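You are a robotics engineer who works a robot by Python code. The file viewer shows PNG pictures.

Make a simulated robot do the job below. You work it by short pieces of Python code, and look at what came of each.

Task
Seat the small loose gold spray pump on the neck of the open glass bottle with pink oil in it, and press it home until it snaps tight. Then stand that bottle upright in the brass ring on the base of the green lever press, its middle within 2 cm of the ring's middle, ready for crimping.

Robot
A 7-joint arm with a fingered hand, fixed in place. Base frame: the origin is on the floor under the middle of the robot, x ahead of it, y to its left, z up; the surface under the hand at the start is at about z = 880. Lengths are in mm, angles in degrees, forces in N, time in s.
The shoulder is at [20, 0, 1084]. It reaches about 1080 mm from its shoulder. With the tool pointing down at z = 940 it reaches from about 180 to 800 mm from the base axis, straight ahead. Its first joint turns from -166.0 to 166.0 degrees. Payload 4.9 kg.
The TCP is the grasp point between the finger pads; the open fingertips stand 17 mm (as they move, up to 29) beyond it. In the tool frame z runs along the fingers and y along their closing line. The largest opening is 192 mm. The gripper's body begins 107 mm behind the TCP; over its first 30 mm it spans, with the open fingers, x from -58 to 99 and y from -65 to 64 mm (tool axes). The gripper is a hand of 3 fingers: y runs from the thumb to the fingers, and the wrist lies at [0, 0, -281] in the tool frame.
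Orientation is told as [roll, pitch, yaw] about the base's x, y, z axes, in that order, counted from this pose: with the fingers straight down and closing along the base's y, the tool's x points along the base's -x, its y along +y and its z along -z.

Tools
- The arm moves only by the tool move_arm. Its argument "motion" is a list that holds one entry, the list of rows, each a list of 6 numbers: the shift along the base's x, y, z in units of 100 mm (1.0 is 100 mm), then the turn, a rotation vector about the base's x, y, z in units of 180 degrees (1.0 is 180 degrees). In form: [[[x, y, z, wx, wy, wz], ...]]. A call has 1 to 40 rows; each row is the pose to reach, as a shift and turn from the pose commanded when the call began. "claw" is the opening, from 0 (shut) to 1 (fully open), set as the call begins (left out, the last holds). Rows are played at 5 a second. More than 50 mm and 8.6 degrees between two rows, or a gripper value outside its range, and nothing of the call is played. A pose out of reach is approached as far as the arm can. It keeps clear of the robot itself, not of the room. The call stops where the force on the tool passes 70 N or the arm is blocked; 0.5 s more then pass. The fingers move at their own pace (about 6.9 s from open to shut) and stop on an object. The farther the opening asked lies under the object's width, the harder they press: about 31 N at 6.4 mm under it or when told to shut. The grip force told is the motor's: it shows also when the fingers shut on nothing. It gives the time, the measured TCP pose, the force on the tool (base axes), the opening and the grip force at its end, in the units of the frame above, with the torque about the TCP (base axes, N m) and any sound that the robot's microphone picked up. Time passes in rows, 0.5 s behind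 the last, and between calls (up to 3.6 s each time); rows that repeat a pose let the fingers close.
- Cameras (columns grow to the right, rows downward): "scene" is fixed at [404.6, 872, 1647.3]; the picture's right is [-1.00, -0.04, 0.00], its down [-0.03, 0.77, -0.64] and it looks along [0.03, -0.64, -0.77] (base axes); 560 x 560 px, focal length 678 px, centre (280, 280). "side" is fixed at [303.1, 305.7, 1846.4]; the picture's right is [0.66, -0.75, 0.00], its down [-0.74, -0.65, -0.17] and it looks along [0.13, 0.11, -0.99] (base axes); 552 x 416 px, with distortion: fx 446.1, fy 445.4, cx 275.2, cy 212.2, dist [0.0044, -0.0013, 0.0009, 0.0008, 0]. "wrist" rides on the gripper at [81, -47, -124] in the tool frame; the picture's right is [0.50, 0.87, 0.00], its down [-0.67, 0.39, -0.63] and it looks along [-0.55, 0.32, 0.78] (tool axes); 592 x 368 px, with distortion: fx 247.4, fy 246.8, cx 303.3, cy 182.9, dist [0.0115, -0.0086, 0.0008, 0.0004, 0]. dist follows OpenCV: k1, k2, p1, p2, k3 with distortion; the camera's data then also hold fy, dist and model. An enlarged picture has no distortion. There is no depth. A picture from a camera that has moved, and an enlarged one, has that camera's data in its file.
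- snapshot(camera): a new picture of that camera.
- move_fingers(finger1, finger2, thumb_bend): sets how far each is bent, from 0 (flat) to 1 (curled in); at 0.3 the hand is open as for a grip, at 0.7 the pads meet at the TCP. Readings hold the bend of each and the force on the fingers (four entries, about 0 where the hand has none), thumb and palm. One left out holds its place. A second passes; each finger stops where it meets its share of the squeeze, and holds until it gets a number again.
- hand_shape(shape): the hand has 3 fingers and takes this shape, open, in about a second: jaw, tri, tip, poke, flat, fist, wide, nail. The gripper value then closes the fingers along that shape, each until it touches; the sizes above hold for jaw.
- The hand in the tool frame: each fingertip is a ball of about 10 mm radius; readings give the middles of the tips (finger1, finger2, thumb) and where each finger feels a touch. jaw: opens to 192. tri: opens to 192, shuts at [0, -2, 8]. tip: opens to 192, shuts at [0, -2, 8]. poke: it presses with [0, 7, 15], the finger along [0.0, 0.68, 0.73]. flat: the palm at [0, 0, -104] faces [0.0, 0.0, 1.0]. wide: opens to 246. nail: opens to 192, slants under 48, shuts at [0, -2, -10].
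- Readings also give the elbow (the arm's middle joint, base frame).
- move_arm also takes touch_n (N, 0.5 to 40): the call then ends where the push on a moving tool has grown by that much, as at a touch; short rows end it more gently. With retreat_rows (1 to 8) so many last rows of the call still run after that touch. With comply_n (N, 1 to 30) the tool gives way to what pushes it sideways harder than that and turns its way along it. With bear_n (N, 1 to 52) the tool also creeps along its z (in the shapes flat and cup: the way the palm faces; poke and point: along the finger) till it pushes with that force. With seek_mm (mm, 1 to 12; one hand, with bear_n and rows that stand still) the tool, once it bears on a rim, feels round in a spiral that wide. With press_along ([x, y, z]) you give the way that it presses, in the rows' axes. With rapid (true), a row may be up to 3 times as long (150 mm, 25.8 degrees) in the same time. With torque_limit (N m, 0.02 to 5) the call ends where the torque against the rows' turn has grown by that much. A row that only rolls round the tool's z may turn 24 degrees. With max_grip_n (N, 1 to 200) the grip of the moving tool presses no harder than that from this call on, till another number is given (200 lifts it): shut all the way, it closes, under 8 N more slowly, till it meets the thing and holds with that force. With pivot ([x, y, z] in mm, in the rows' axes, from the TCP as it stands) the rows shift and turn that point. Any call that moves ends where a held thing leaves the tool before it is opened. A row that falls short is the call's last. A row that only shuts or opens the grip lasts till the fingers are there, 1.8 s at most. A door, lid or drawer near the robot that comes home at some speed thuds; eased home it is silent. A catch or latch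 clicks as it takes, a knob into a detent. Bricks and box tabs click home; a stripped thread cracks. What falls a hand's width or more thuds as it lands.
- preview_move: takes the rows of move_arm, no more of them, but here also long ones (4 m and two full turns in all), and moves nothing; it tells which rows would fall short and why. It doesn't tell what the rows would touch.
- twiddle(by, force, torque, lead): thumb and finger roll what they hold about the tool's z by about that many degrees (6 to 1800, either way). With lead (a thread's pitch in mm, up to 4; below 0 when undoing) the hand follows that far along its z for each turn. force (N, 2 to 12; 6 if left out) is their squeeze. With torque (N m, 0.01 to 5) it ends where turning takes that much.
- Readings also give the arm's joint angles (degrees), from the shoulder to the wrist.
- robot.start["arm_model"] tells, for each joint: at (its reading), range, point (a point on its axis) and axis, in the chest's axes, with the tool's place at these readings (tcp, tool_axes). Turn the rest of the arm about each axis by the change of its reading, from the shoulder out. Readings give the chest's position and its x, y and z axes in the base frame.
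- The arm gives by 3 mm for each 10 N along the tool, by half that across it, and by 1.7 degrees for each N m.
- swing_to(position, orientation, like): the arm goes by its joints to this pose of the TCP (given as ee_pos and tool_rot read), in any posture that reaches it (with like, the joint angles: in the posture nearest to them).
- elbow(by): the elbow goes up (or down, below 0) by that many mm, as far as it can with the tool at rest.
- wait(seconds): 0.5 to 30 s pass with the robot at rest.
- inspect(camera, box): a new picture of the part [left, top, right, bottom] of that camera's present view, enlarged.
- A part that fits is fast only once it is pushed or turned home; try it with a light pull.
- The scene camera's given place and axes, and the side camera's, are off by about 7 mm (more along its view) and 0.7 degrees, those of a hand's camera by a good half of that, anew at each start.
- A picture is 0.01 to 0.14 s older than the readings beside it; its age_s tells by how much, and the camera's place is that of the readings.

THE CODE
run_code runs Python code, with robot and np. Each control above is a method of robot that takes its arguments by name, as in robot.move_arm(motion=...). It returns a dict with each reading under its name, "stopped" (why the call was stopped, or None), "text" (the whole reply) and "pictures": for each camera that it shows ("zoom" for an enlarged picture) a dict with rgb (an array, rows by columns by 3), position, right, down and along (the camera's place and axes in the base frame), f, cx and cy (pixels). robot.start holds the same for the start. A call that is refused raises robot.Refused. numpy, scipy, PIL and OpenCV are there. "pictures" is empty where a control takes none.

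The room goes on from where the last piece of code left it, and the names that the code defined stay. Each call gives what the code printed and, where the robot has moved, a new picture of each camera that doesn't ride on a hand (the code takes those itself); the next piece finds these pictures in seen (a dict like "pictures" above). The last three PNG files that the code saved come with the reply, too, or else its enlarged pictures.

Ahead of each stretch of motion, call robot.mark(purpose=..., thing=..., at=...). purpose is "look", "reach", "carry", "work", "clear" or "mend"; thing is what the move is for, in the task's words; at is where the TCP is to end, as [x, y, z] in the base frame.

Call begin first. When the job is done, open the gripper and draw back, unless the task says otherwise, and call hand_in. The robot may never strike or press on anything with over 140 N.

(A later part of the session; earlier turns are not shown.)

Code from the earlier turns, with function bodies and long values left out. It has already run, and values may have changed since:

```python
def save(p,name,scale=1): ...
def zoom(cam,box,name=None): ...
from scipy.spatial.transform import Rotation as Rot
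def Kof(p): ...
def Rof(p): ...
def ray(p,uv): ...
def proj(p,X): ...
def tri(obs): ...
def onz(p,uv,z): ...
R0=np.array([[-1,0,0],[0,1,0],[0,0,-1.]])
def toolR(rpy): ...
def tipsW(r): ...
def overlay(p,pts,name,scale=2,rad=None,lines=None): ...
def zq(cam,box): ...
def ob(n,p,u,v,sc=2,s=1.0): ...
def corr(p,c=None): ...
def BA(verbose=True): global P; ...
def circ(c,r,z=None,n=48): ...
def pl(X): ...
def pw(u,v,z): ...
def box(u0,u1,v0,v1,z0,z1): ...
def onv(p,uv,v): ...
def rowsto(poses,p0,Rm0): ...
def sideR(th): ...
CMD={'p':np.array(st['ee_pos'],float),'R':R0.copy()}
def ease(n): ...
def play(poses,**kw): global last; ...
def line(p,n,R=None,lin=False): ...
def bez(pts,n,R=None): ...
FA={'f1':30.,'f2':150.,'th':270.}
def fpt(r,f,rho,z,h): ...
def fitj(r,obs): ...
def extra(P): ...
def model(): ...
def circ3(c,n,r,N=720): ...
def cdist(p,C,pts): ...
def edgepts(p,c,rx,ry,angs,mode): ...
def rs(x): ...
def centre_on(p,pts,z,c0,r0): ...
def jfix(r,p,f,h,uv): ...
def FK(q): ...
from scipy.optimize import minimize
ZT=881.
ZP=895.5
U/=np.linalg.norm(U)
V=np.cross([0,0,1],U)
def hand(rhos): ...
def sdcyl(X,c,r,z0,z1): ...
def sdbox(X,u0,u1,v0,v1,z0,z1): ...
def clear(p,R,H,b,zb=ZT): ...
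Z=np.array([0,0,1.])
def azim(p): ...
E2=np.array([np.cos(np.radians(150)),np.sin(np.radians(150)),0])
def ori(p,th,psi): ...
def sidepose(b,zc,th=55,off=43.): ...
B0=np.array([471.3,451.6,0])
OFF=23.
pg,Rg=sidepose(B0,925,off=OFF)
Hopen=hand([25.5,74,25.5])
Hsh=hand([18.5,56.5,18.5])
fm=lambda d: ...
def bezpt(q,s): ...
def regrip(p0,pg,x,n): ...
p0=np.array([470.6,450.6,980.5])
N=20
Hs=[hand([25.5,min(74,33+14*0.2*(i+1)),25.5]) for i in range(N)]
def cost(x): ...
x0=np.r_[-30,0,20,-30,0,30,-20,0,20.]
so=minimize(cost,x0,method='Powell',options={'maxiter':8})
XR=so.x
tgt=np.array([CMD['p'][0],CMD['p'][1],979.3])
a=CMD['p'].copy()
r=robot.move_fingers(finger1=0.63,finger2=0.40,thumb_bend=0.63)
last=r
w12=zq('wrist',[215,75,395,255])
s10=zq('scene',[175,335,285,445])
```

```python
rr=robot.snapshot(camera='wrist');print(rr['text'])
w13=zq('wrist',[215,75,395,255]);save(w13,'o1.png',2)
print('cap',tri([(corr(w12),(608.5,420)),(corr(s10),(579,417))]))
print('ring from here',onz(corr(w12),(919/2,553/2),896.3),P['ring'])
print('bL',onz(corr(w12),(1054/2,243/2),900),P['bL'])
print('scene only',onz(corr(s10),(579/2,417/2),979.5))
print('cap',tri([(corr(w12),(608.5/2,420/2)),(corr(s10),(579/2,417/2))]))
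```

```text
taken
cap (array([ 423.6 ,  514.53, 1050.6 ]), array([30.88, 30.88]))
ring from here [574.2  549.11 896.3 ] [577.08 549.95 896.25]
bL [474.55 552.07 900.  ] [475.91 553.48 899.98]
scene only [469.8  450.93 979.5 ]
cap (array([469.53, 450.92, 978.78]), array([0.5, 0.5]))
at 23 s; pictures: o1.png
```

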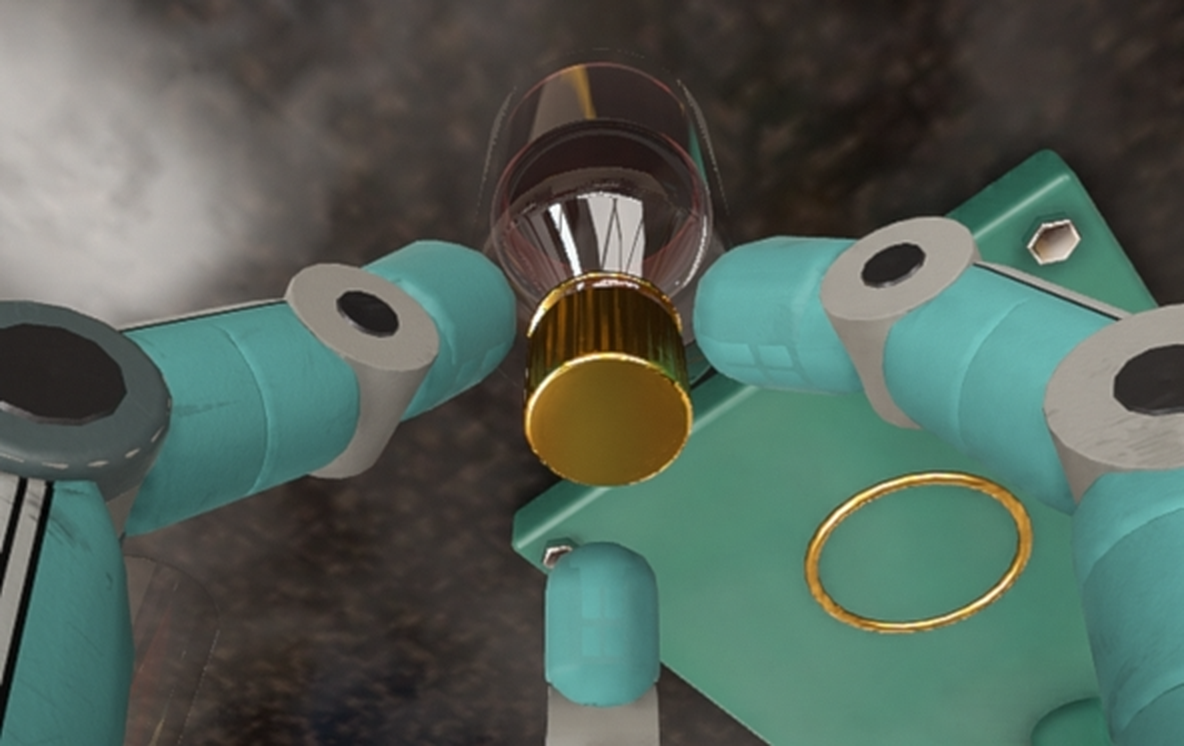

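```python
print(rr.keys())
s11=zq('scene',[140,320,280,460])
pts=[fpt(last,'f2',rho,10,0) for rho in (51,66,82)]
overlay(corr(s11),pts,'o1.png',2,10);overlay(corr(w13),pts,'o2.png',2,10)
print(robot.preview_move(motion=[[[0,0,0,0,0,0]]])['text'],tipsW(last))
```

```text
dict_keys(['stopped', 'text', 'taken', 'pictures'])
every row is in reach
fingertips at the last pose, as now bent (base frame): [[455.0, 472.0, 972.0], [520.0, 453.0, 969.0], [457.0, 426.0, 972.0]] [[453.16 470.23 971.42]
 [518.68 452.49 967.88]
 [455.11 424.47 970.55]]
at 23 s; pictures: scene, side, o1.png, o2.png
```

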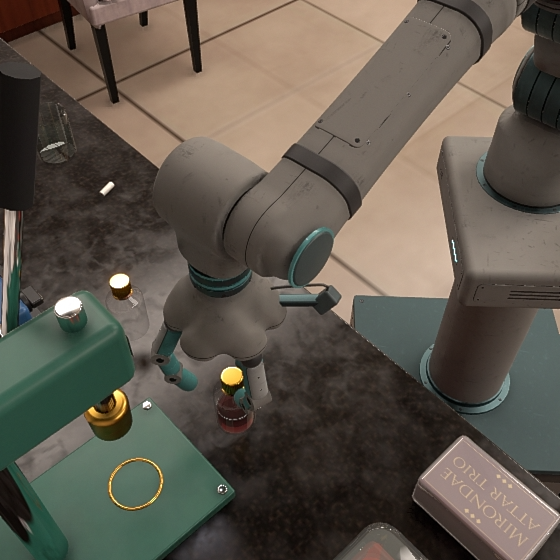

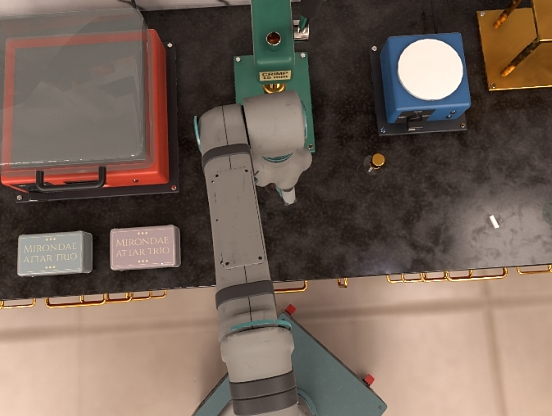

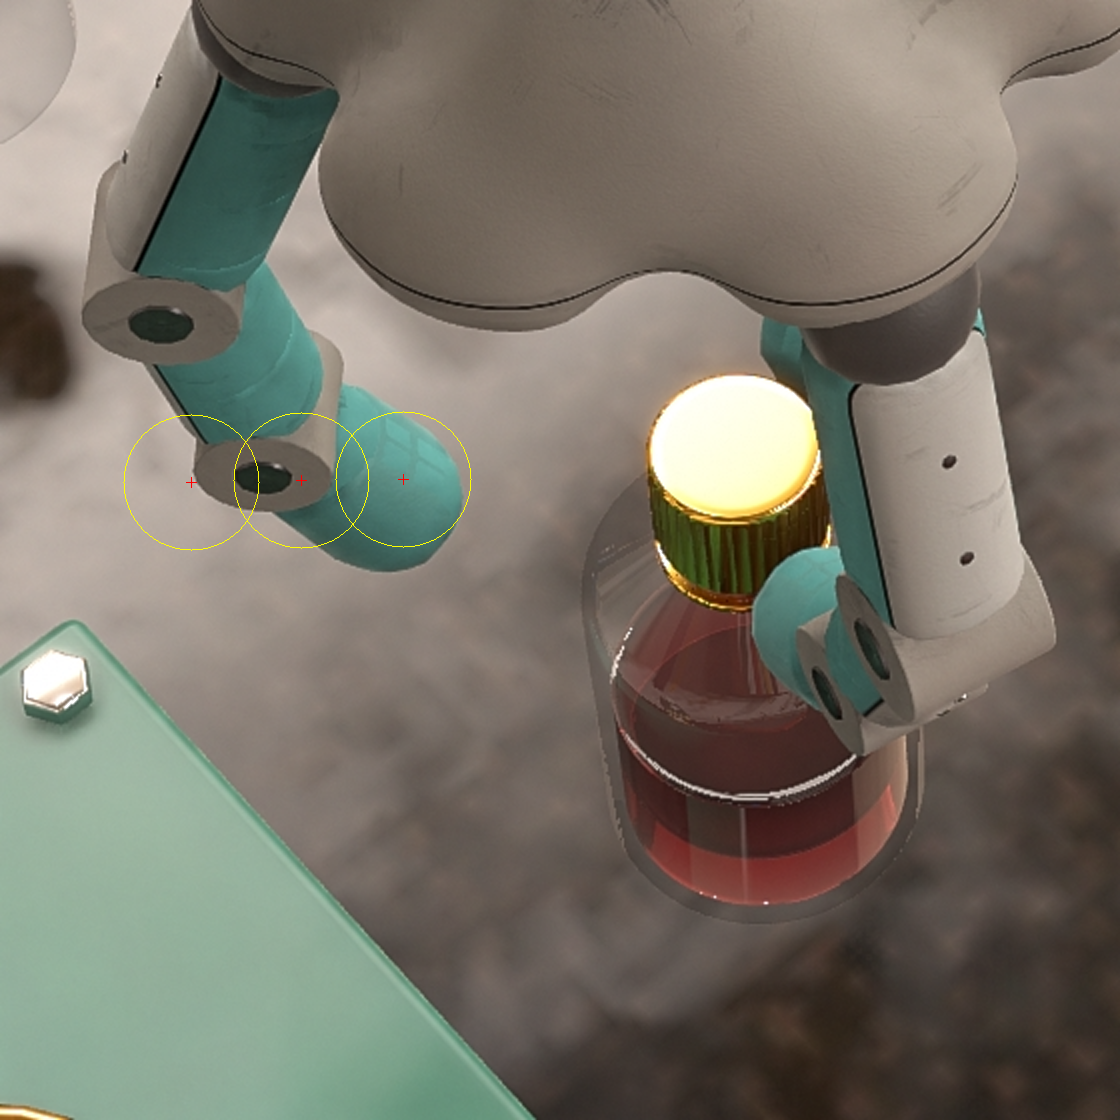

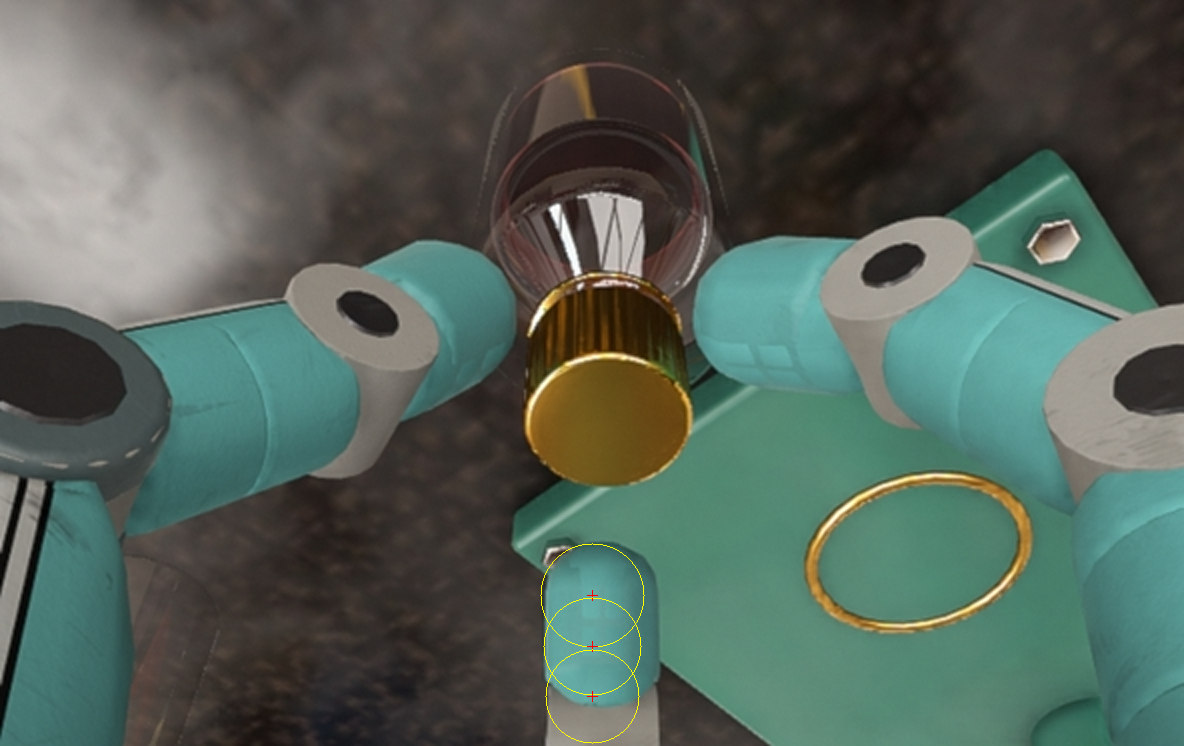

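```python
B0=np.array([469.7,450.9,0])
def sidepose(b,zc,th=55,off=23.):
    p=np.array([b[0],b[1],zc])
    for _ in range(5):
        R=ori(p,th,0);p=np.array([b[0],b[1],zc])-R@(E2*off+[0,0,9])
    return p,R
pg,Rg=sidepose(B0,924.5)
al=azim(pg);fw=np.array([np.cos(al),np.sin(al),0]);lf=np.cross(Z,fw)
ppre=pg-32*fw+30*Z+2*lf
Ha,Hb=hand([26,51,27.5]),hand([26,82,27.5]);H2=(np.r_[Ha[0],Hb[0]],np.r_[Ha[1],Hb[1]])
p0=CMD['p'].copy();N=22
def cost(x):
    ps=regrip(p0,ppre,x,N);c=0
    Ps=np.array([p0]+[p for p,_ in ps]);c+=np.linalg.norm(np.diff(Ps,axis=0),axis=1).sum()*.2+(np.diff(Ps,2,axis=0)**2).sum()*.5
    for (p,R),s in zip(ps,ease(N)):
        d=clear(p,R,H2,B0);want=min(13,3+70*s)
        c+=max(0,want-d['bottle'])**2+max(0,25-d['head'])**2+max(0,25-d['die'])**2
    return c
so=minimize(cost,np.r_[-20,0,30,-20,0,30,0,0,20.],method='Powell',options={'maxiter':8});XR=so.x;print(XR,so.fun)
PS=regrip(p0,ppre,XR,N)
for p,R in PS: print(p,fm(clear(p,R,H2,B0)))
for s in np.linspace(0,1,6): print(fm(clear(ppre+(pg-ppre)*s,Rg,Hb,B0)))
print(robot.preview_move(motion=[rowsto(PS+[(pg,Rg)],CMD['p'],CMD['R'])])['text'])
```

```text
[-32.94   6.45  45.98   7.92  -2.01  -8.29  14.25   3.53  49.82] 42.79420936308862
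[469.03 449.47 980.22] {'bottle': 2.2, 'table': 81.6, 'plate': 63.8, 'die': 63.9, 'head': 52.5}
[467.15 449.81 982.76] {'bottle': 3.6, 'table': 83.7, 'plate': 67.2, 'die': 65.3, 'head': 55.2}
[464.35 450.25 986.34] {'bottle': 5.7, 'table': 86.7, 'plate': 72.3, 'die': 68.0, 'head': 59.8}
[461.03 450.61 990.16] {'bottle': 8.3, 'table': 89.6, 'plate': 78.1, 'die': 71.9, 'head': 66.6}
[457.65 450.74 993.44] {'bottle': 11.4, 'table': 91.8, 'plate': 83.8, 'die': 76.5, 'head': 73.6}
[454.58 450.49 995.56] {'bottle': 13.8, 'table': 92.6, 'plate': 88.7, 'die': 81.9, 'head': 81.0}
[452.04 449.79 996.28] {'bottle': 15.3, 'table': 92.0, 'plate': 92.5, 'die': 88.0, 'head': 89.6}
[450.09 448.64 995.69] {'bottle': 14.4, 'table': 89.9, 'plate': 95.0, 'die': 94.7, 'head': 99.0}
[448.63 447.13 994.18] {'bottle': 13.7, 'table': 86.8, 'plate': 96.7, 'die': 102.2, 'head': 109.1}
[447.42 445.38 992.25] {'bottle': 13.3, 'table': 83.4, 'plate': 98.0, 'die': 109.8, 'head': 119.8}
[446.21 443.55 990.32] {'bottle': 13.3, 'table': 80.1, 'plate': 99.1, 'die': 116.9, 'head': 130.8}
[444.76 441.78 988.62] {'bottle': 13.2, 'table': 77.2, 'plate': 100.4, 'die': 123.5, 'head': 142.1}
[442.94 440.17 987.1 ] {'bottle': 13.1, 'table': 74.6, 'plate': 101.6, 'die': 130.0, 'head': 147.2}
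[440.73 438.78 985.48] {'bottle': 13.6, 'table': 70.9, 'plate': 102.7, 'die': 135.8, 'head': 150.9}
[438.21 437.64 983.37] {'bottle': 14.3, 'table': 66.8, 'plate': 103.2, 'die': 138.6, 'head': 155.3}
[435.55 436.7  980.46] {'bottle': 15.1, 'table': 62.2, 'plate': 103.0, 'die': 141.8, 'head': 160.2}
[432.96 435.96 976.66] {'bottle': 16.0, 'table': 57.1, 'plate': 102.0, 'die': 145.2, 'head': 165.4}
[430.63 435.36 972.17] {'bottle': 16.9, 'table': 51.7, 'plate': 100.5, 'die': 148.5, 'head': 170.7}
[428.71 434.89 967.54] {'bottle': 15.3, 'table': 46.3, 'plate': 98.9, 'die': 151.5, 'head': 175.6}
[427.28 434.55 963.46] {'bottle': 12.4, 'table': 41.8, 'plate': 97.5, 'die': 154.0, 'head': 179.6}
[426.42 434.34 960.66] {'bottle': 10.7, 'table': 38.7, 'plate': 96.6, 'die': 155.6, 'head': 182.1}
[426.13 434.27 959.66] {'bottle': 10.2, 'table': 37.6, 'plate': 96.3, 'die': 156.2, 'head': 183.0}
{'bottle': 20.1, 'table': 37.6, 'plate': 96.5, 'die': 156.1, 'head': 183.0}
{'bottle': 16.4, 'table': 31.6, 'plate': 87.9, 'die': 152.0, 'head': 180.8}
{'bottle': 11.3, 'table': 25.6, 'plate': 79.4, 'die': 148.3, 'head': 179.0}
{'bottle': 6.2, 'table': 19.6, 'plate': 70.9, 'die': 145.0, 'head': 177.6}
{'bottle': 3.0, 'table': 13.6, 'plate': 62.5, 'die': 142.1, 'head': 176.6}
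{'bottle': 3.1, 'table': 7.6, 'plate': 54.2, 'die': 139.6, 'head': 175.9}
every row is in reach
fingertips at the last pose, as now bent (base frame): [[447.0, 483.0, 944.0], [493.0, 436.0, 924.0], [432.0, 462.0, 907.0]]
at 23 s; pictures: scene, side
```

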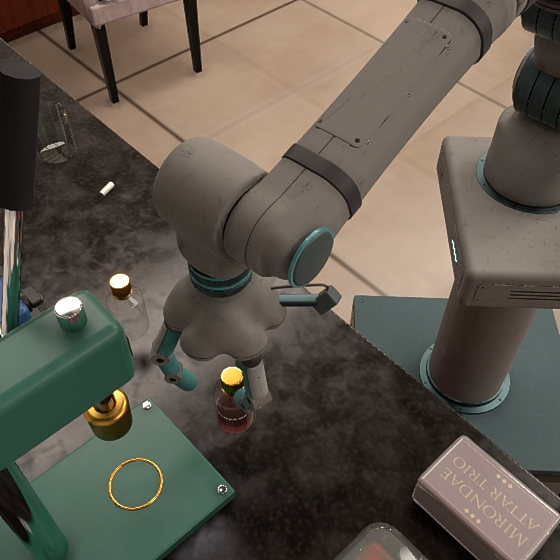

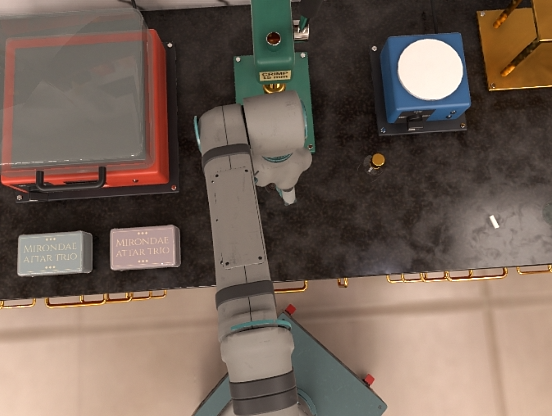

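```python
robot.mark(purpose='reach',thing='glass bottle with pink oil',at=[float(x) for x in pg])
r=play(PS)
T5=tipsW(r);print(T5)
def bmodel(b,zb=ZT): return [circ(b,24.7,zb),circ(b,24.7,zb+63),circ(b,12.8,zb+98.5)]
w14=robot.snapshot(camera='wrist')['pictures']['wrist'];w14['cam']='wrist'
overlay(corr(w14),T5,'o1.png',2,10,lines=bmodel(B0)+[circ(P['ring'],31)])
s12=zq('scene',[160,300,340,480]);overlay(corr(s12),T5,'o2.png',2,10,lines=bmodel(B0))
d1=zq('side',[215,150,345,248]);overlay(corr(d1),T5,'o3.png',2,10,lines=bmodel(B0))
```

```text
time_s: 28.1
ee_pos: [426.5, 435.1, 959.8]
tool_rot: [50.8, 24.1, -54.9]
ft_force: [0.1, 0.0, 0.3]
ft_torque: [-0.01, -0.01, 0.0]
opening: 30.9
finger_force: 0.0
shape: fingers
bend: [0.63, 0.4, 0.63]
finger forces: [0.0, 0.0, 0.0, 0.0, 0.1, 0.0]
fingertips: [[22.6, 12.4, 7.7], [-70.1, 41.7, 8.7], [0.3, -27.6, 8.6]]
joint angles: [-53.5, -12.6, 32.0, 120.2, -0.2, -14.5, 30.3]
elbow: [53.5, 46.3, 1416.0]
joints allow a turn about the tool's z of: [140.0, -200.0]
chest position: [0.5, 0.5, 1082.9]
chest axes: [[1.0, 0.0002, 0.0], [-0.0002, 1.0, -0.0001], [0.0, 0.0001, 1.0]]
[[427.05 458.33 973.36]
 [496.67 392.82 955.66]
 [411.23 438.09 935.44]]
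at 28 s; pictures: scene, side, o1.png, o2.png, o3.png
```

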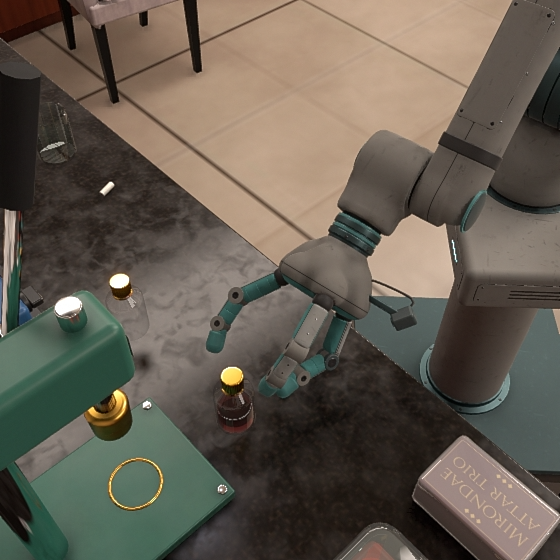

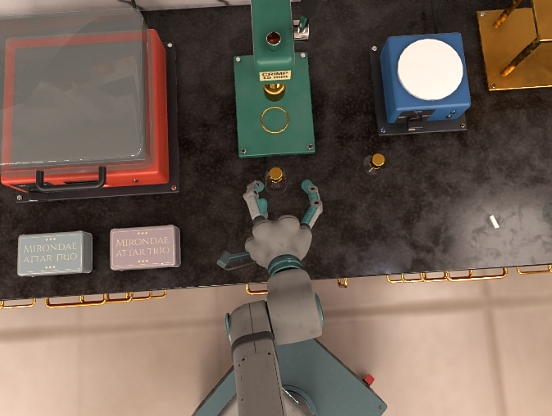

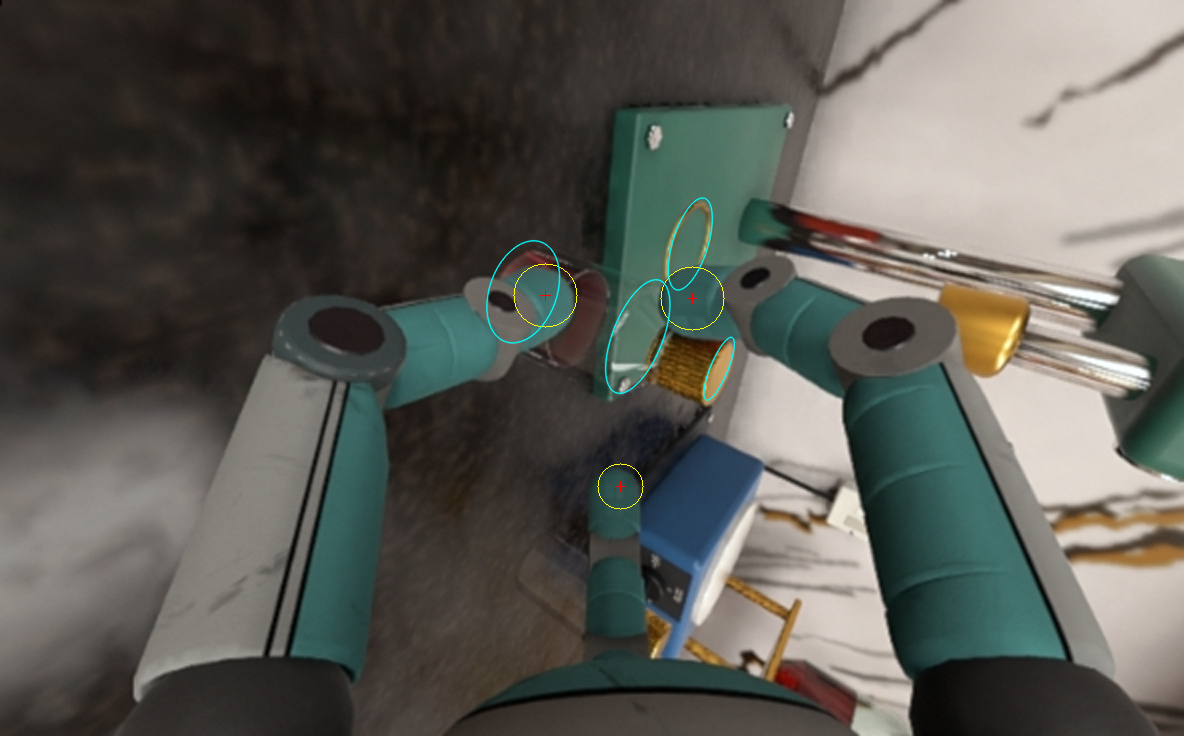

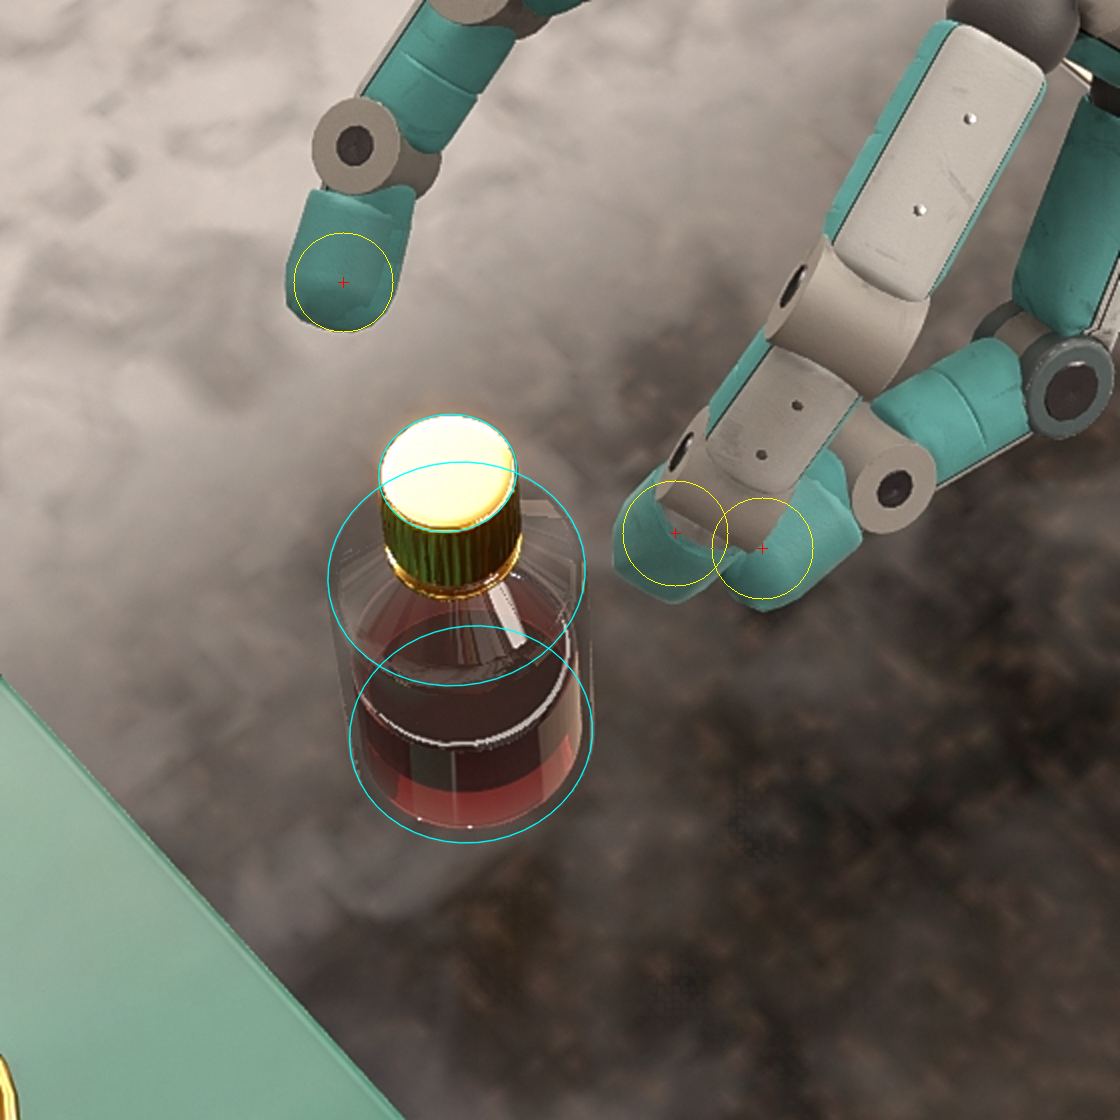

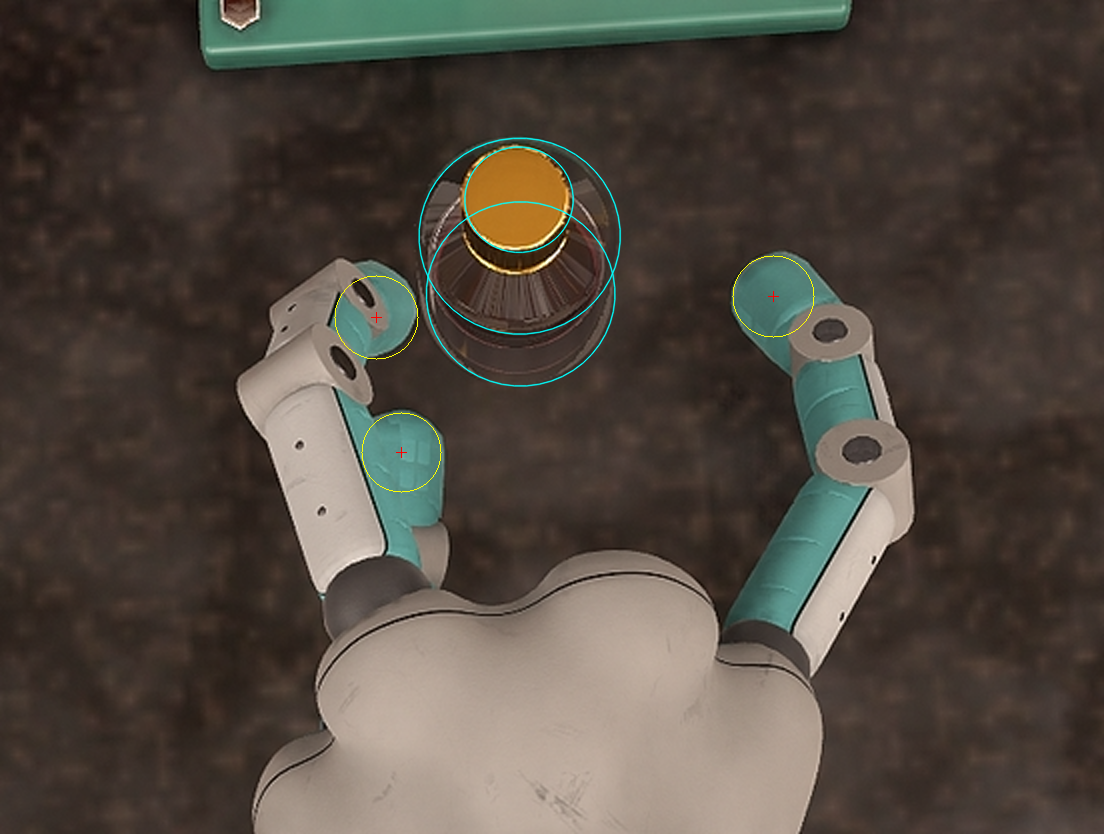

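```python
tgt=pg+[-0.4,-0.6,0.5]
r=play(bez([(CMD['p']+tgt)/2+4*lf,tgt],8,Rg))
T6=tipsW(r);print(T6,np.linalg.norm(T6[:,:2]-B0[:2],axis=1),(T6-B0)@fw,(T6-B0)@lf)
w15=zq('wrist',[190,80,430,280]);overlay(corr(w15),T6,'o1.png',2,10,lines=bmodel(B0))
s13=zq('scene',[160,320,320,480]);overlay(corr(s13),T6,'o2.png',2,10,lines=bmodel(B0))
d2=zq('side',[225,140,335,223]);overlay(corr(d2),T6,'o3.png',2,10,lines=bmodel(B0))
```

```text
time_s: 29.9
ee_pos: [444.7, 458.1, 930.9]
tool_rot: [50.8, 24.1, -54.9]
ft_force: [0.6, -0.3, -0.2]
ft_torque: [0.02, 0.0, 0.04]
opening: 30.9
finger_force: 0.0
shape: fingers
bend: [0.63, 0.4, 0.63]
finger forces: [0.0, 0.0, 0.0, 0.0, 0.0, 0.0]
fingertips: [[22.6, 12.4, 7.7], [-70.1, 41.7, 8.7], [0.3, -27.6, 8.6]]
joint angles: [-53.3, -5.2, 33.9, 114.0, -0.9, -17.5, 30.8]
elbow: [83.2, 83.8, 1402.2]
joints allow a turn about the tool's z of: [140.0, -200.0]
chest position: [0.5, 0.5, 1082.9]
chest axes: [[1.0, 0.0002, 0.0], [-0.0002, 1.0, -0.0001], [0.0, 0.0001, 1.0]]
[[445.25 481.33 944.46]
 [514.87 415.82 926.76]
 [429.43 461.09 906.54]] [39.04 57.19 41.54] [  9.79  -1.14 -15.9 ] [ 37.79 -57.18  38.38]
at 30 s; pictures: scene, side, o1.png, o2.png, o3.png
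```

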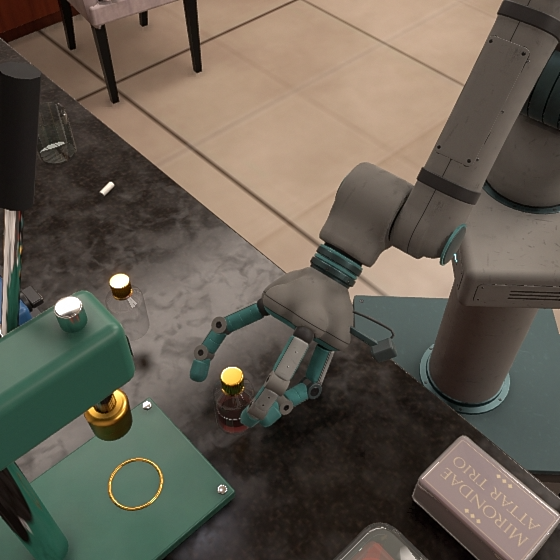

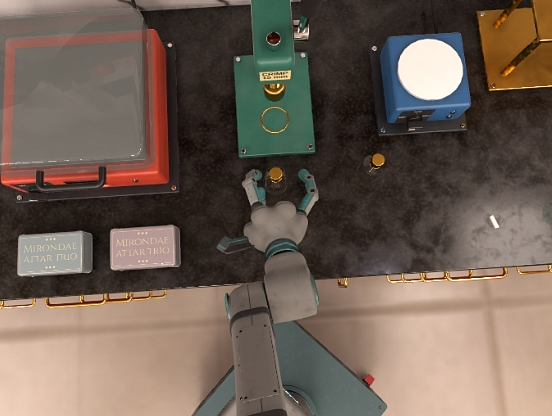

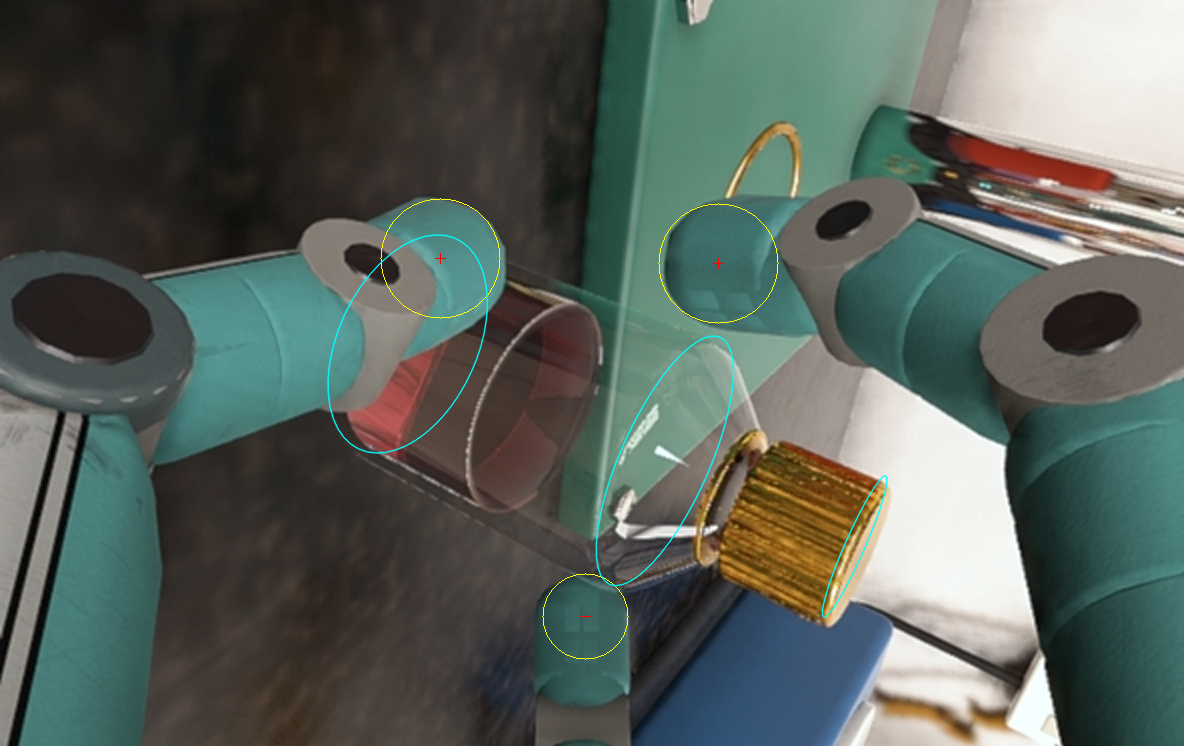

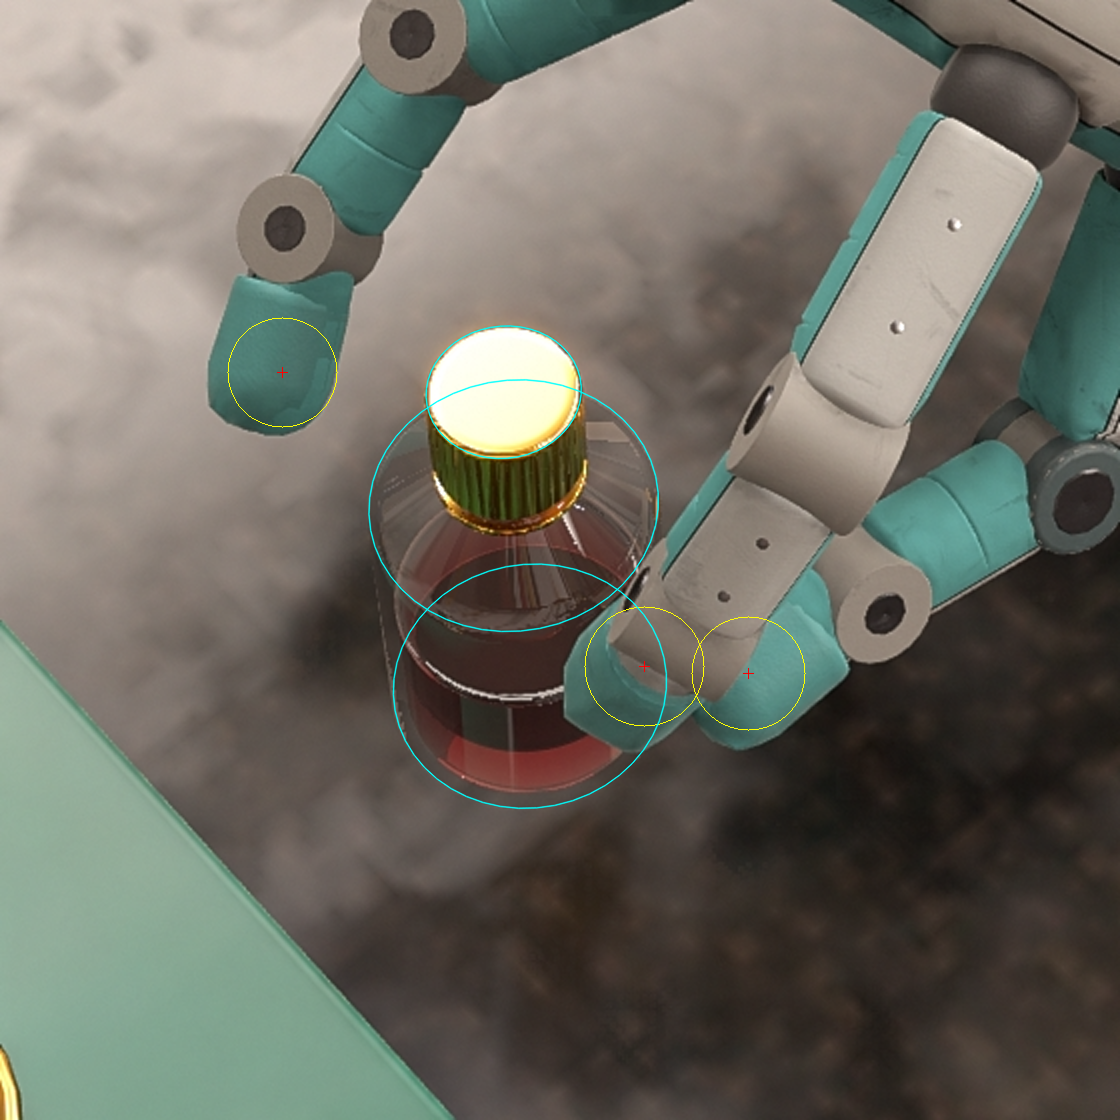

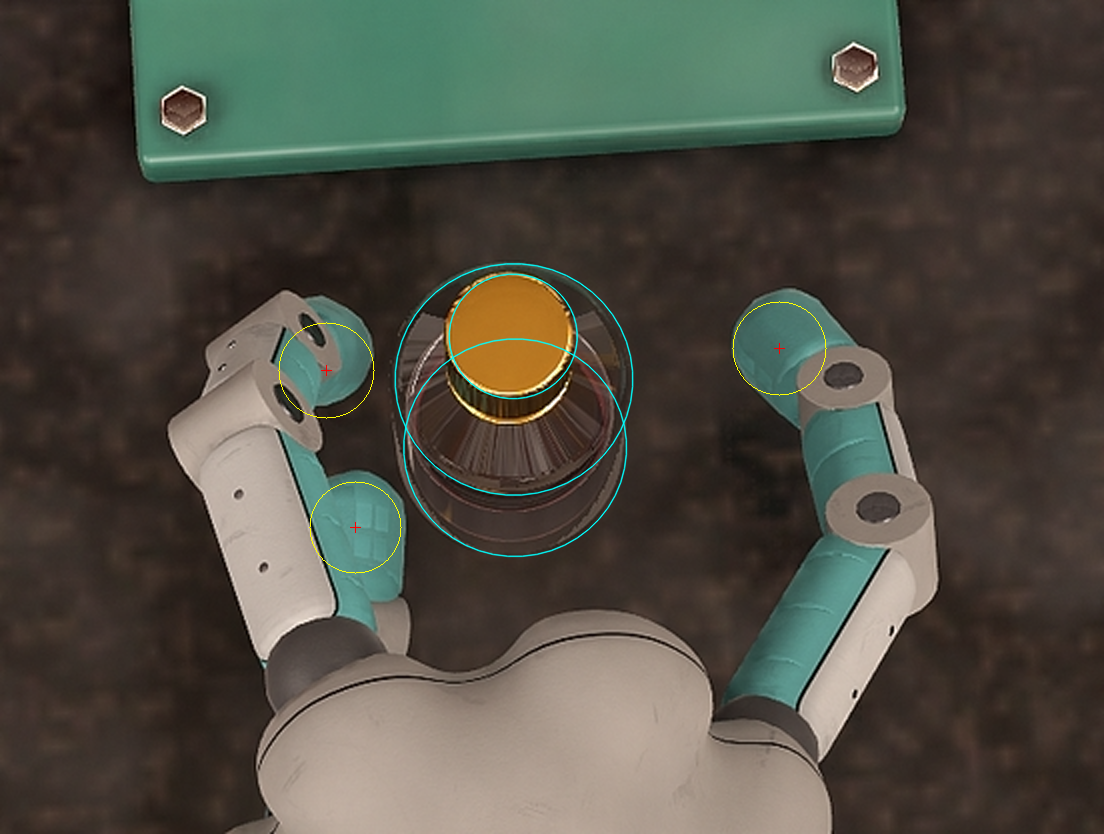

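```python
r=robot.move_fingers(finger1=0.668,finger2=0.55,thumb_bend=0.672);print(r['text']);last=r
T7=tipsW(r);print(T7,np.linalg.norm(T7[:,:2]-B0[:2],axis=1),(T7-B0)@fw,(T7-B0)@lf)
w16=zq('wrist',[190,80,430,280]);overlay(corr(w16),None,'o1.png',2,10,lines=bmodel(B0))
s14=zq('scene',[160,320,320,480]);overlay(corr(s14),None,'o2.png',2,10,lines=bmodel(B0))
d3=zq('side',[225,140,335,223]);overlay(corr(d3),None,'o3.png',2,10,lines=bmodel(B0))
```

```text
time_s: 31.2
ee_pos: [444.5, 458.0, 930.6]
tool_rot: [50.8, 24.3, -55.0]
ft_force: [-0.5, 0.3, 0.2]
mean force: [-0.03, -0.19, 0.05]
ft_torque: [-0.01, 0.04, 0.0]
opening: 17.0
finger_force: 6.8
shape: fingers
bend: [0.66, 0.52, 0.67]
finger forces: [1.1, 6.9, 0.0, 0.0, 5.6, 0.0]
fingertips: [[18.6, 8.7, 8.3], [-46.4, 27.3, 8.6], [-0.4, -17.5, 8.8]]
touch: [[9.9, 12.2, 5.4], [-39.3, 22.4, 8.9], [-6.2, -12.4, 10.8]]
joint angles: [-53.3, -5.2, 33.9, 114.0, -0.9, -17.5, 30.9]
elbow: [83.2, 83.8, 1402.2]
chest position: [0.5, 0.5, 1082.9]
chest axes: [[1.0, 0.0002, 0.0], [-0.0002, 1.0, -0.0001], [0.0, 0.0001, 1.0]]
[[444.9  478.23 939.62]
 [492.06 431.78 925.83]
 [436.72 461.72 913.01]] [36.9  29.42 34.71] [  7.09  -1.97 -11.03] [ 36.21 -29.35  32.91]
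at 31 s; pictures: scene, side, o1.png, o2.png, o3.png
```

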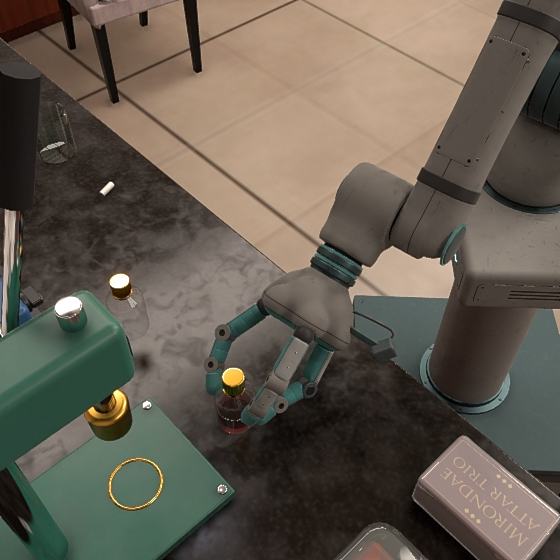

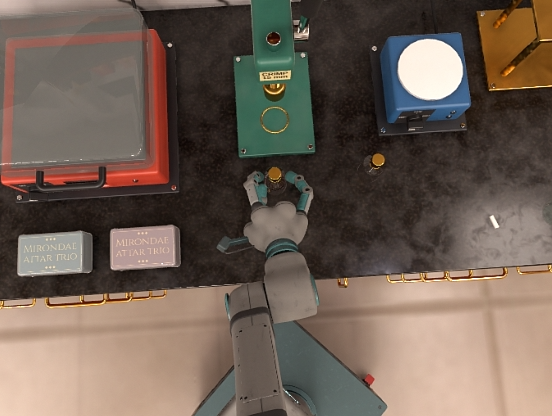

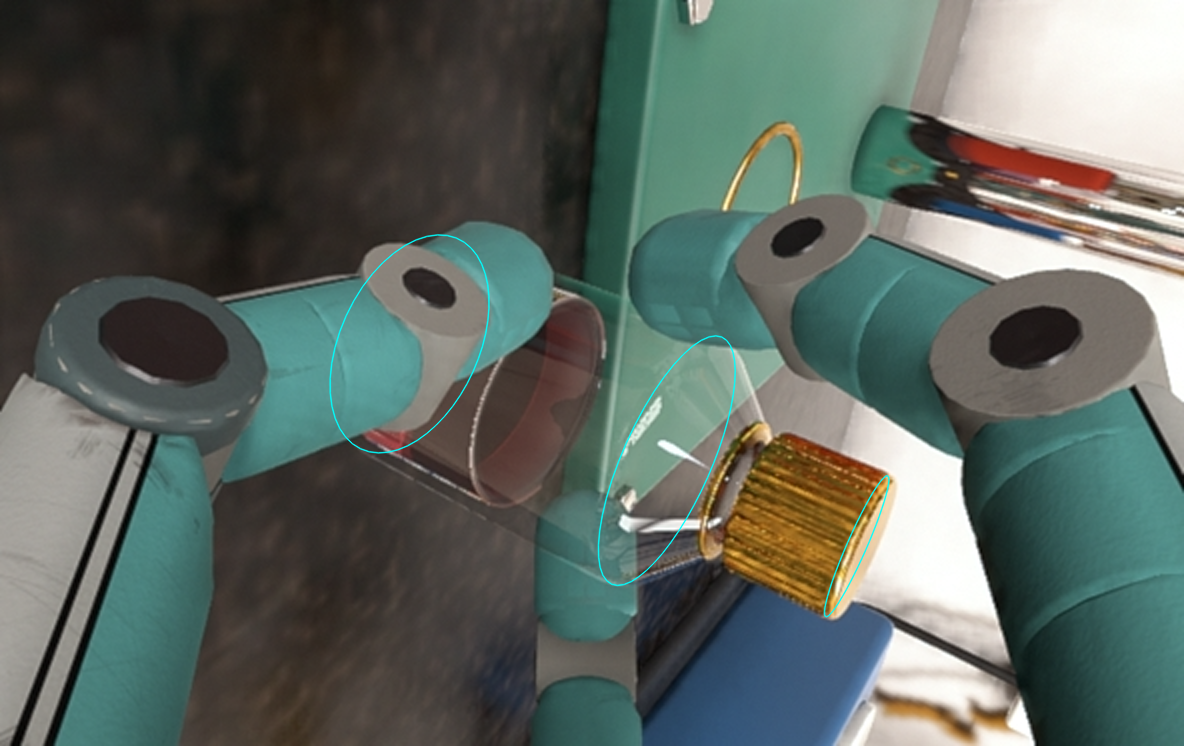

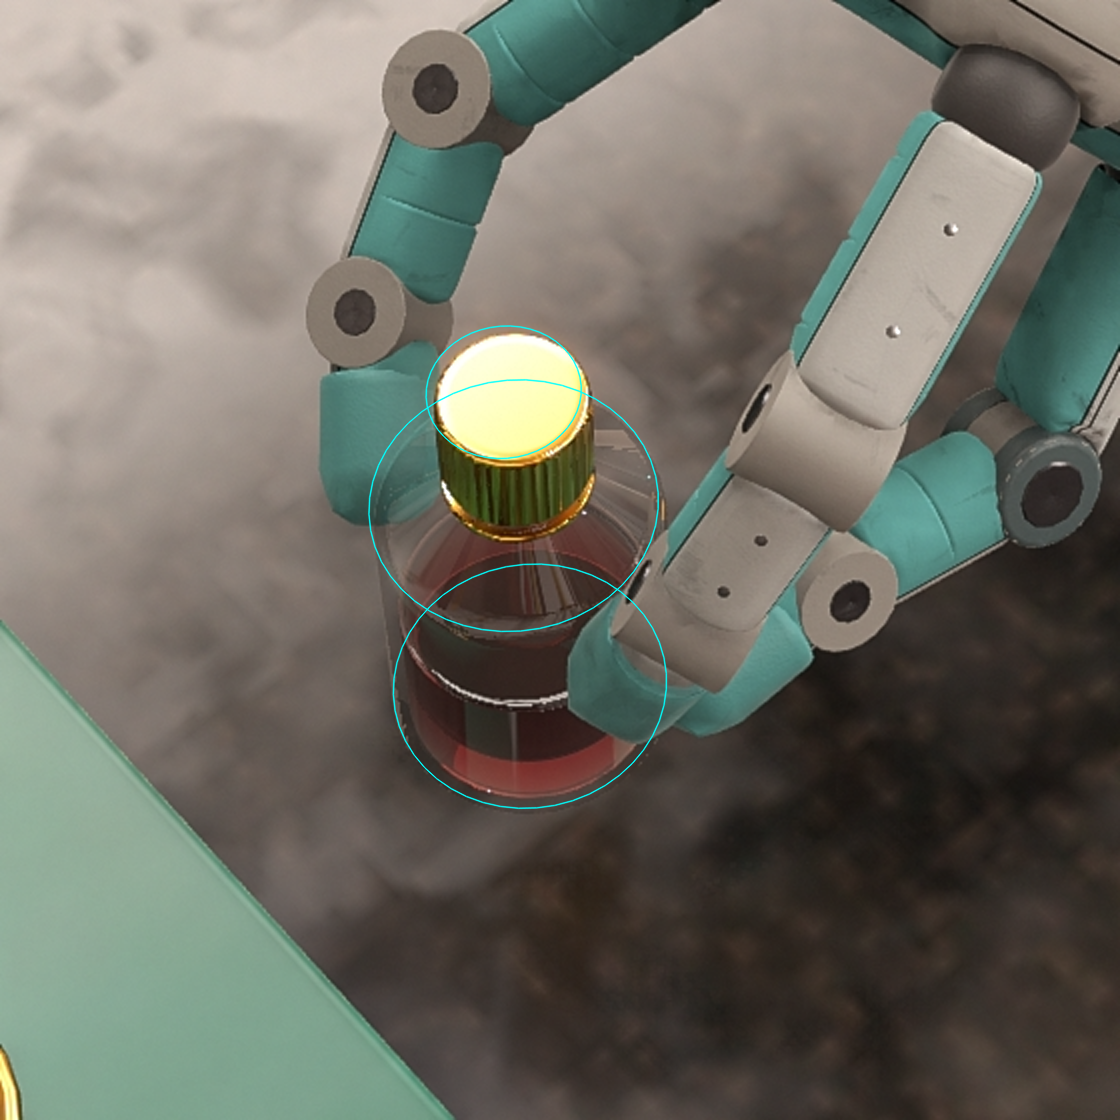

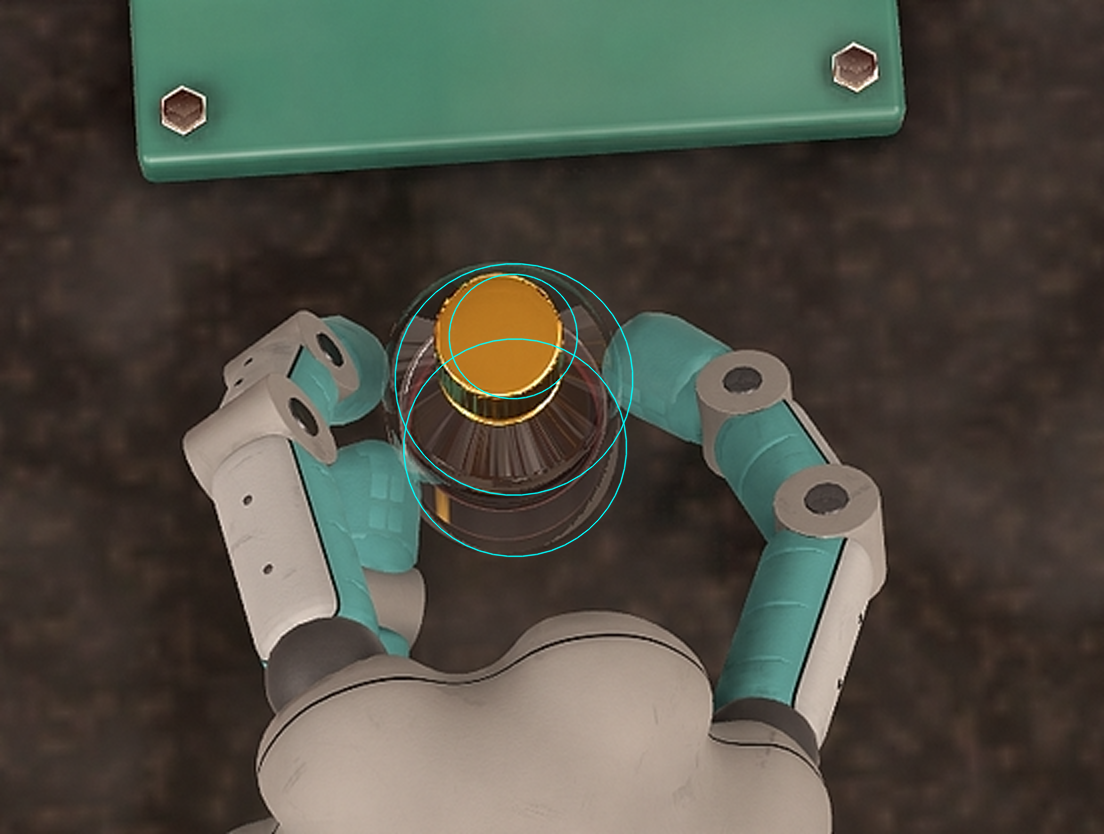

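```python
r=robot.move_fingers(finger1=0.68,finger2=0.57);print(r['text']);last=r
T7=tipsW(r);print(T7,(T7-B0)@fw,(T7-B0)@lf)
w16=zq('wrist',[190,80,430,280]);overlay(corr(w16),None,'o1.png',2,10,lines=bmodel(B0))
s14=zq('scene',[180,340,290,450]);save(s14,'o2.png',2)
d3=zq('side',[225,140,335,223]);save(d3,'o3.png',2)
```

```text
time_s: 32.1
ee_pos: [445.6, 459.5, 930.6]
tool_rot: [50.9, 24.1, -54.9]
ft_force: [0.6, 0.1, 0.9]
mean force: [-0.32, 0.19, 0.44]
ft_torque: [0.0, -0.06, 0.02]
opening: 14.2
finger_force: 9.6
shape: fingers
bend: [0.66, 0.51, 0.67]
finger forces: [5.8, 8.6, 0.0, 0.1, 4.3, 0.1]
fingertips: [[13.6, 9.4, 9.9], [-47.1, 26.1, 9.2], [0.4, -16.1, 7.8]]
touch: [[7.8, 11.4, 7.7], [-40.6, 23.4, 8.7], [-4.6, -11.3, 11.5]]
joint angles: [-53.3, -5.2, 33.9, 114.0, -0.9, -17.6, 30.8]
elbow: [83.2, 83.8, 1402.2]
chest position: [0.5, 0.5, 1082.9]
chest axes: [[1.0, 0.0002, 0.0], [-0.0002, 1.0, -0.0001], [0.0, 0.0001, 1.0]]
[[449.84 477.13 937.11]
 [493.02 433.07 924.56]
 [437.95 463.26 914.87]] [ 9.17 -0.36 -9.06] [ 31.6  -29.36  32.85]
at 32 s; pictures: scene, side, o1.png, o2.png, o3.png
```

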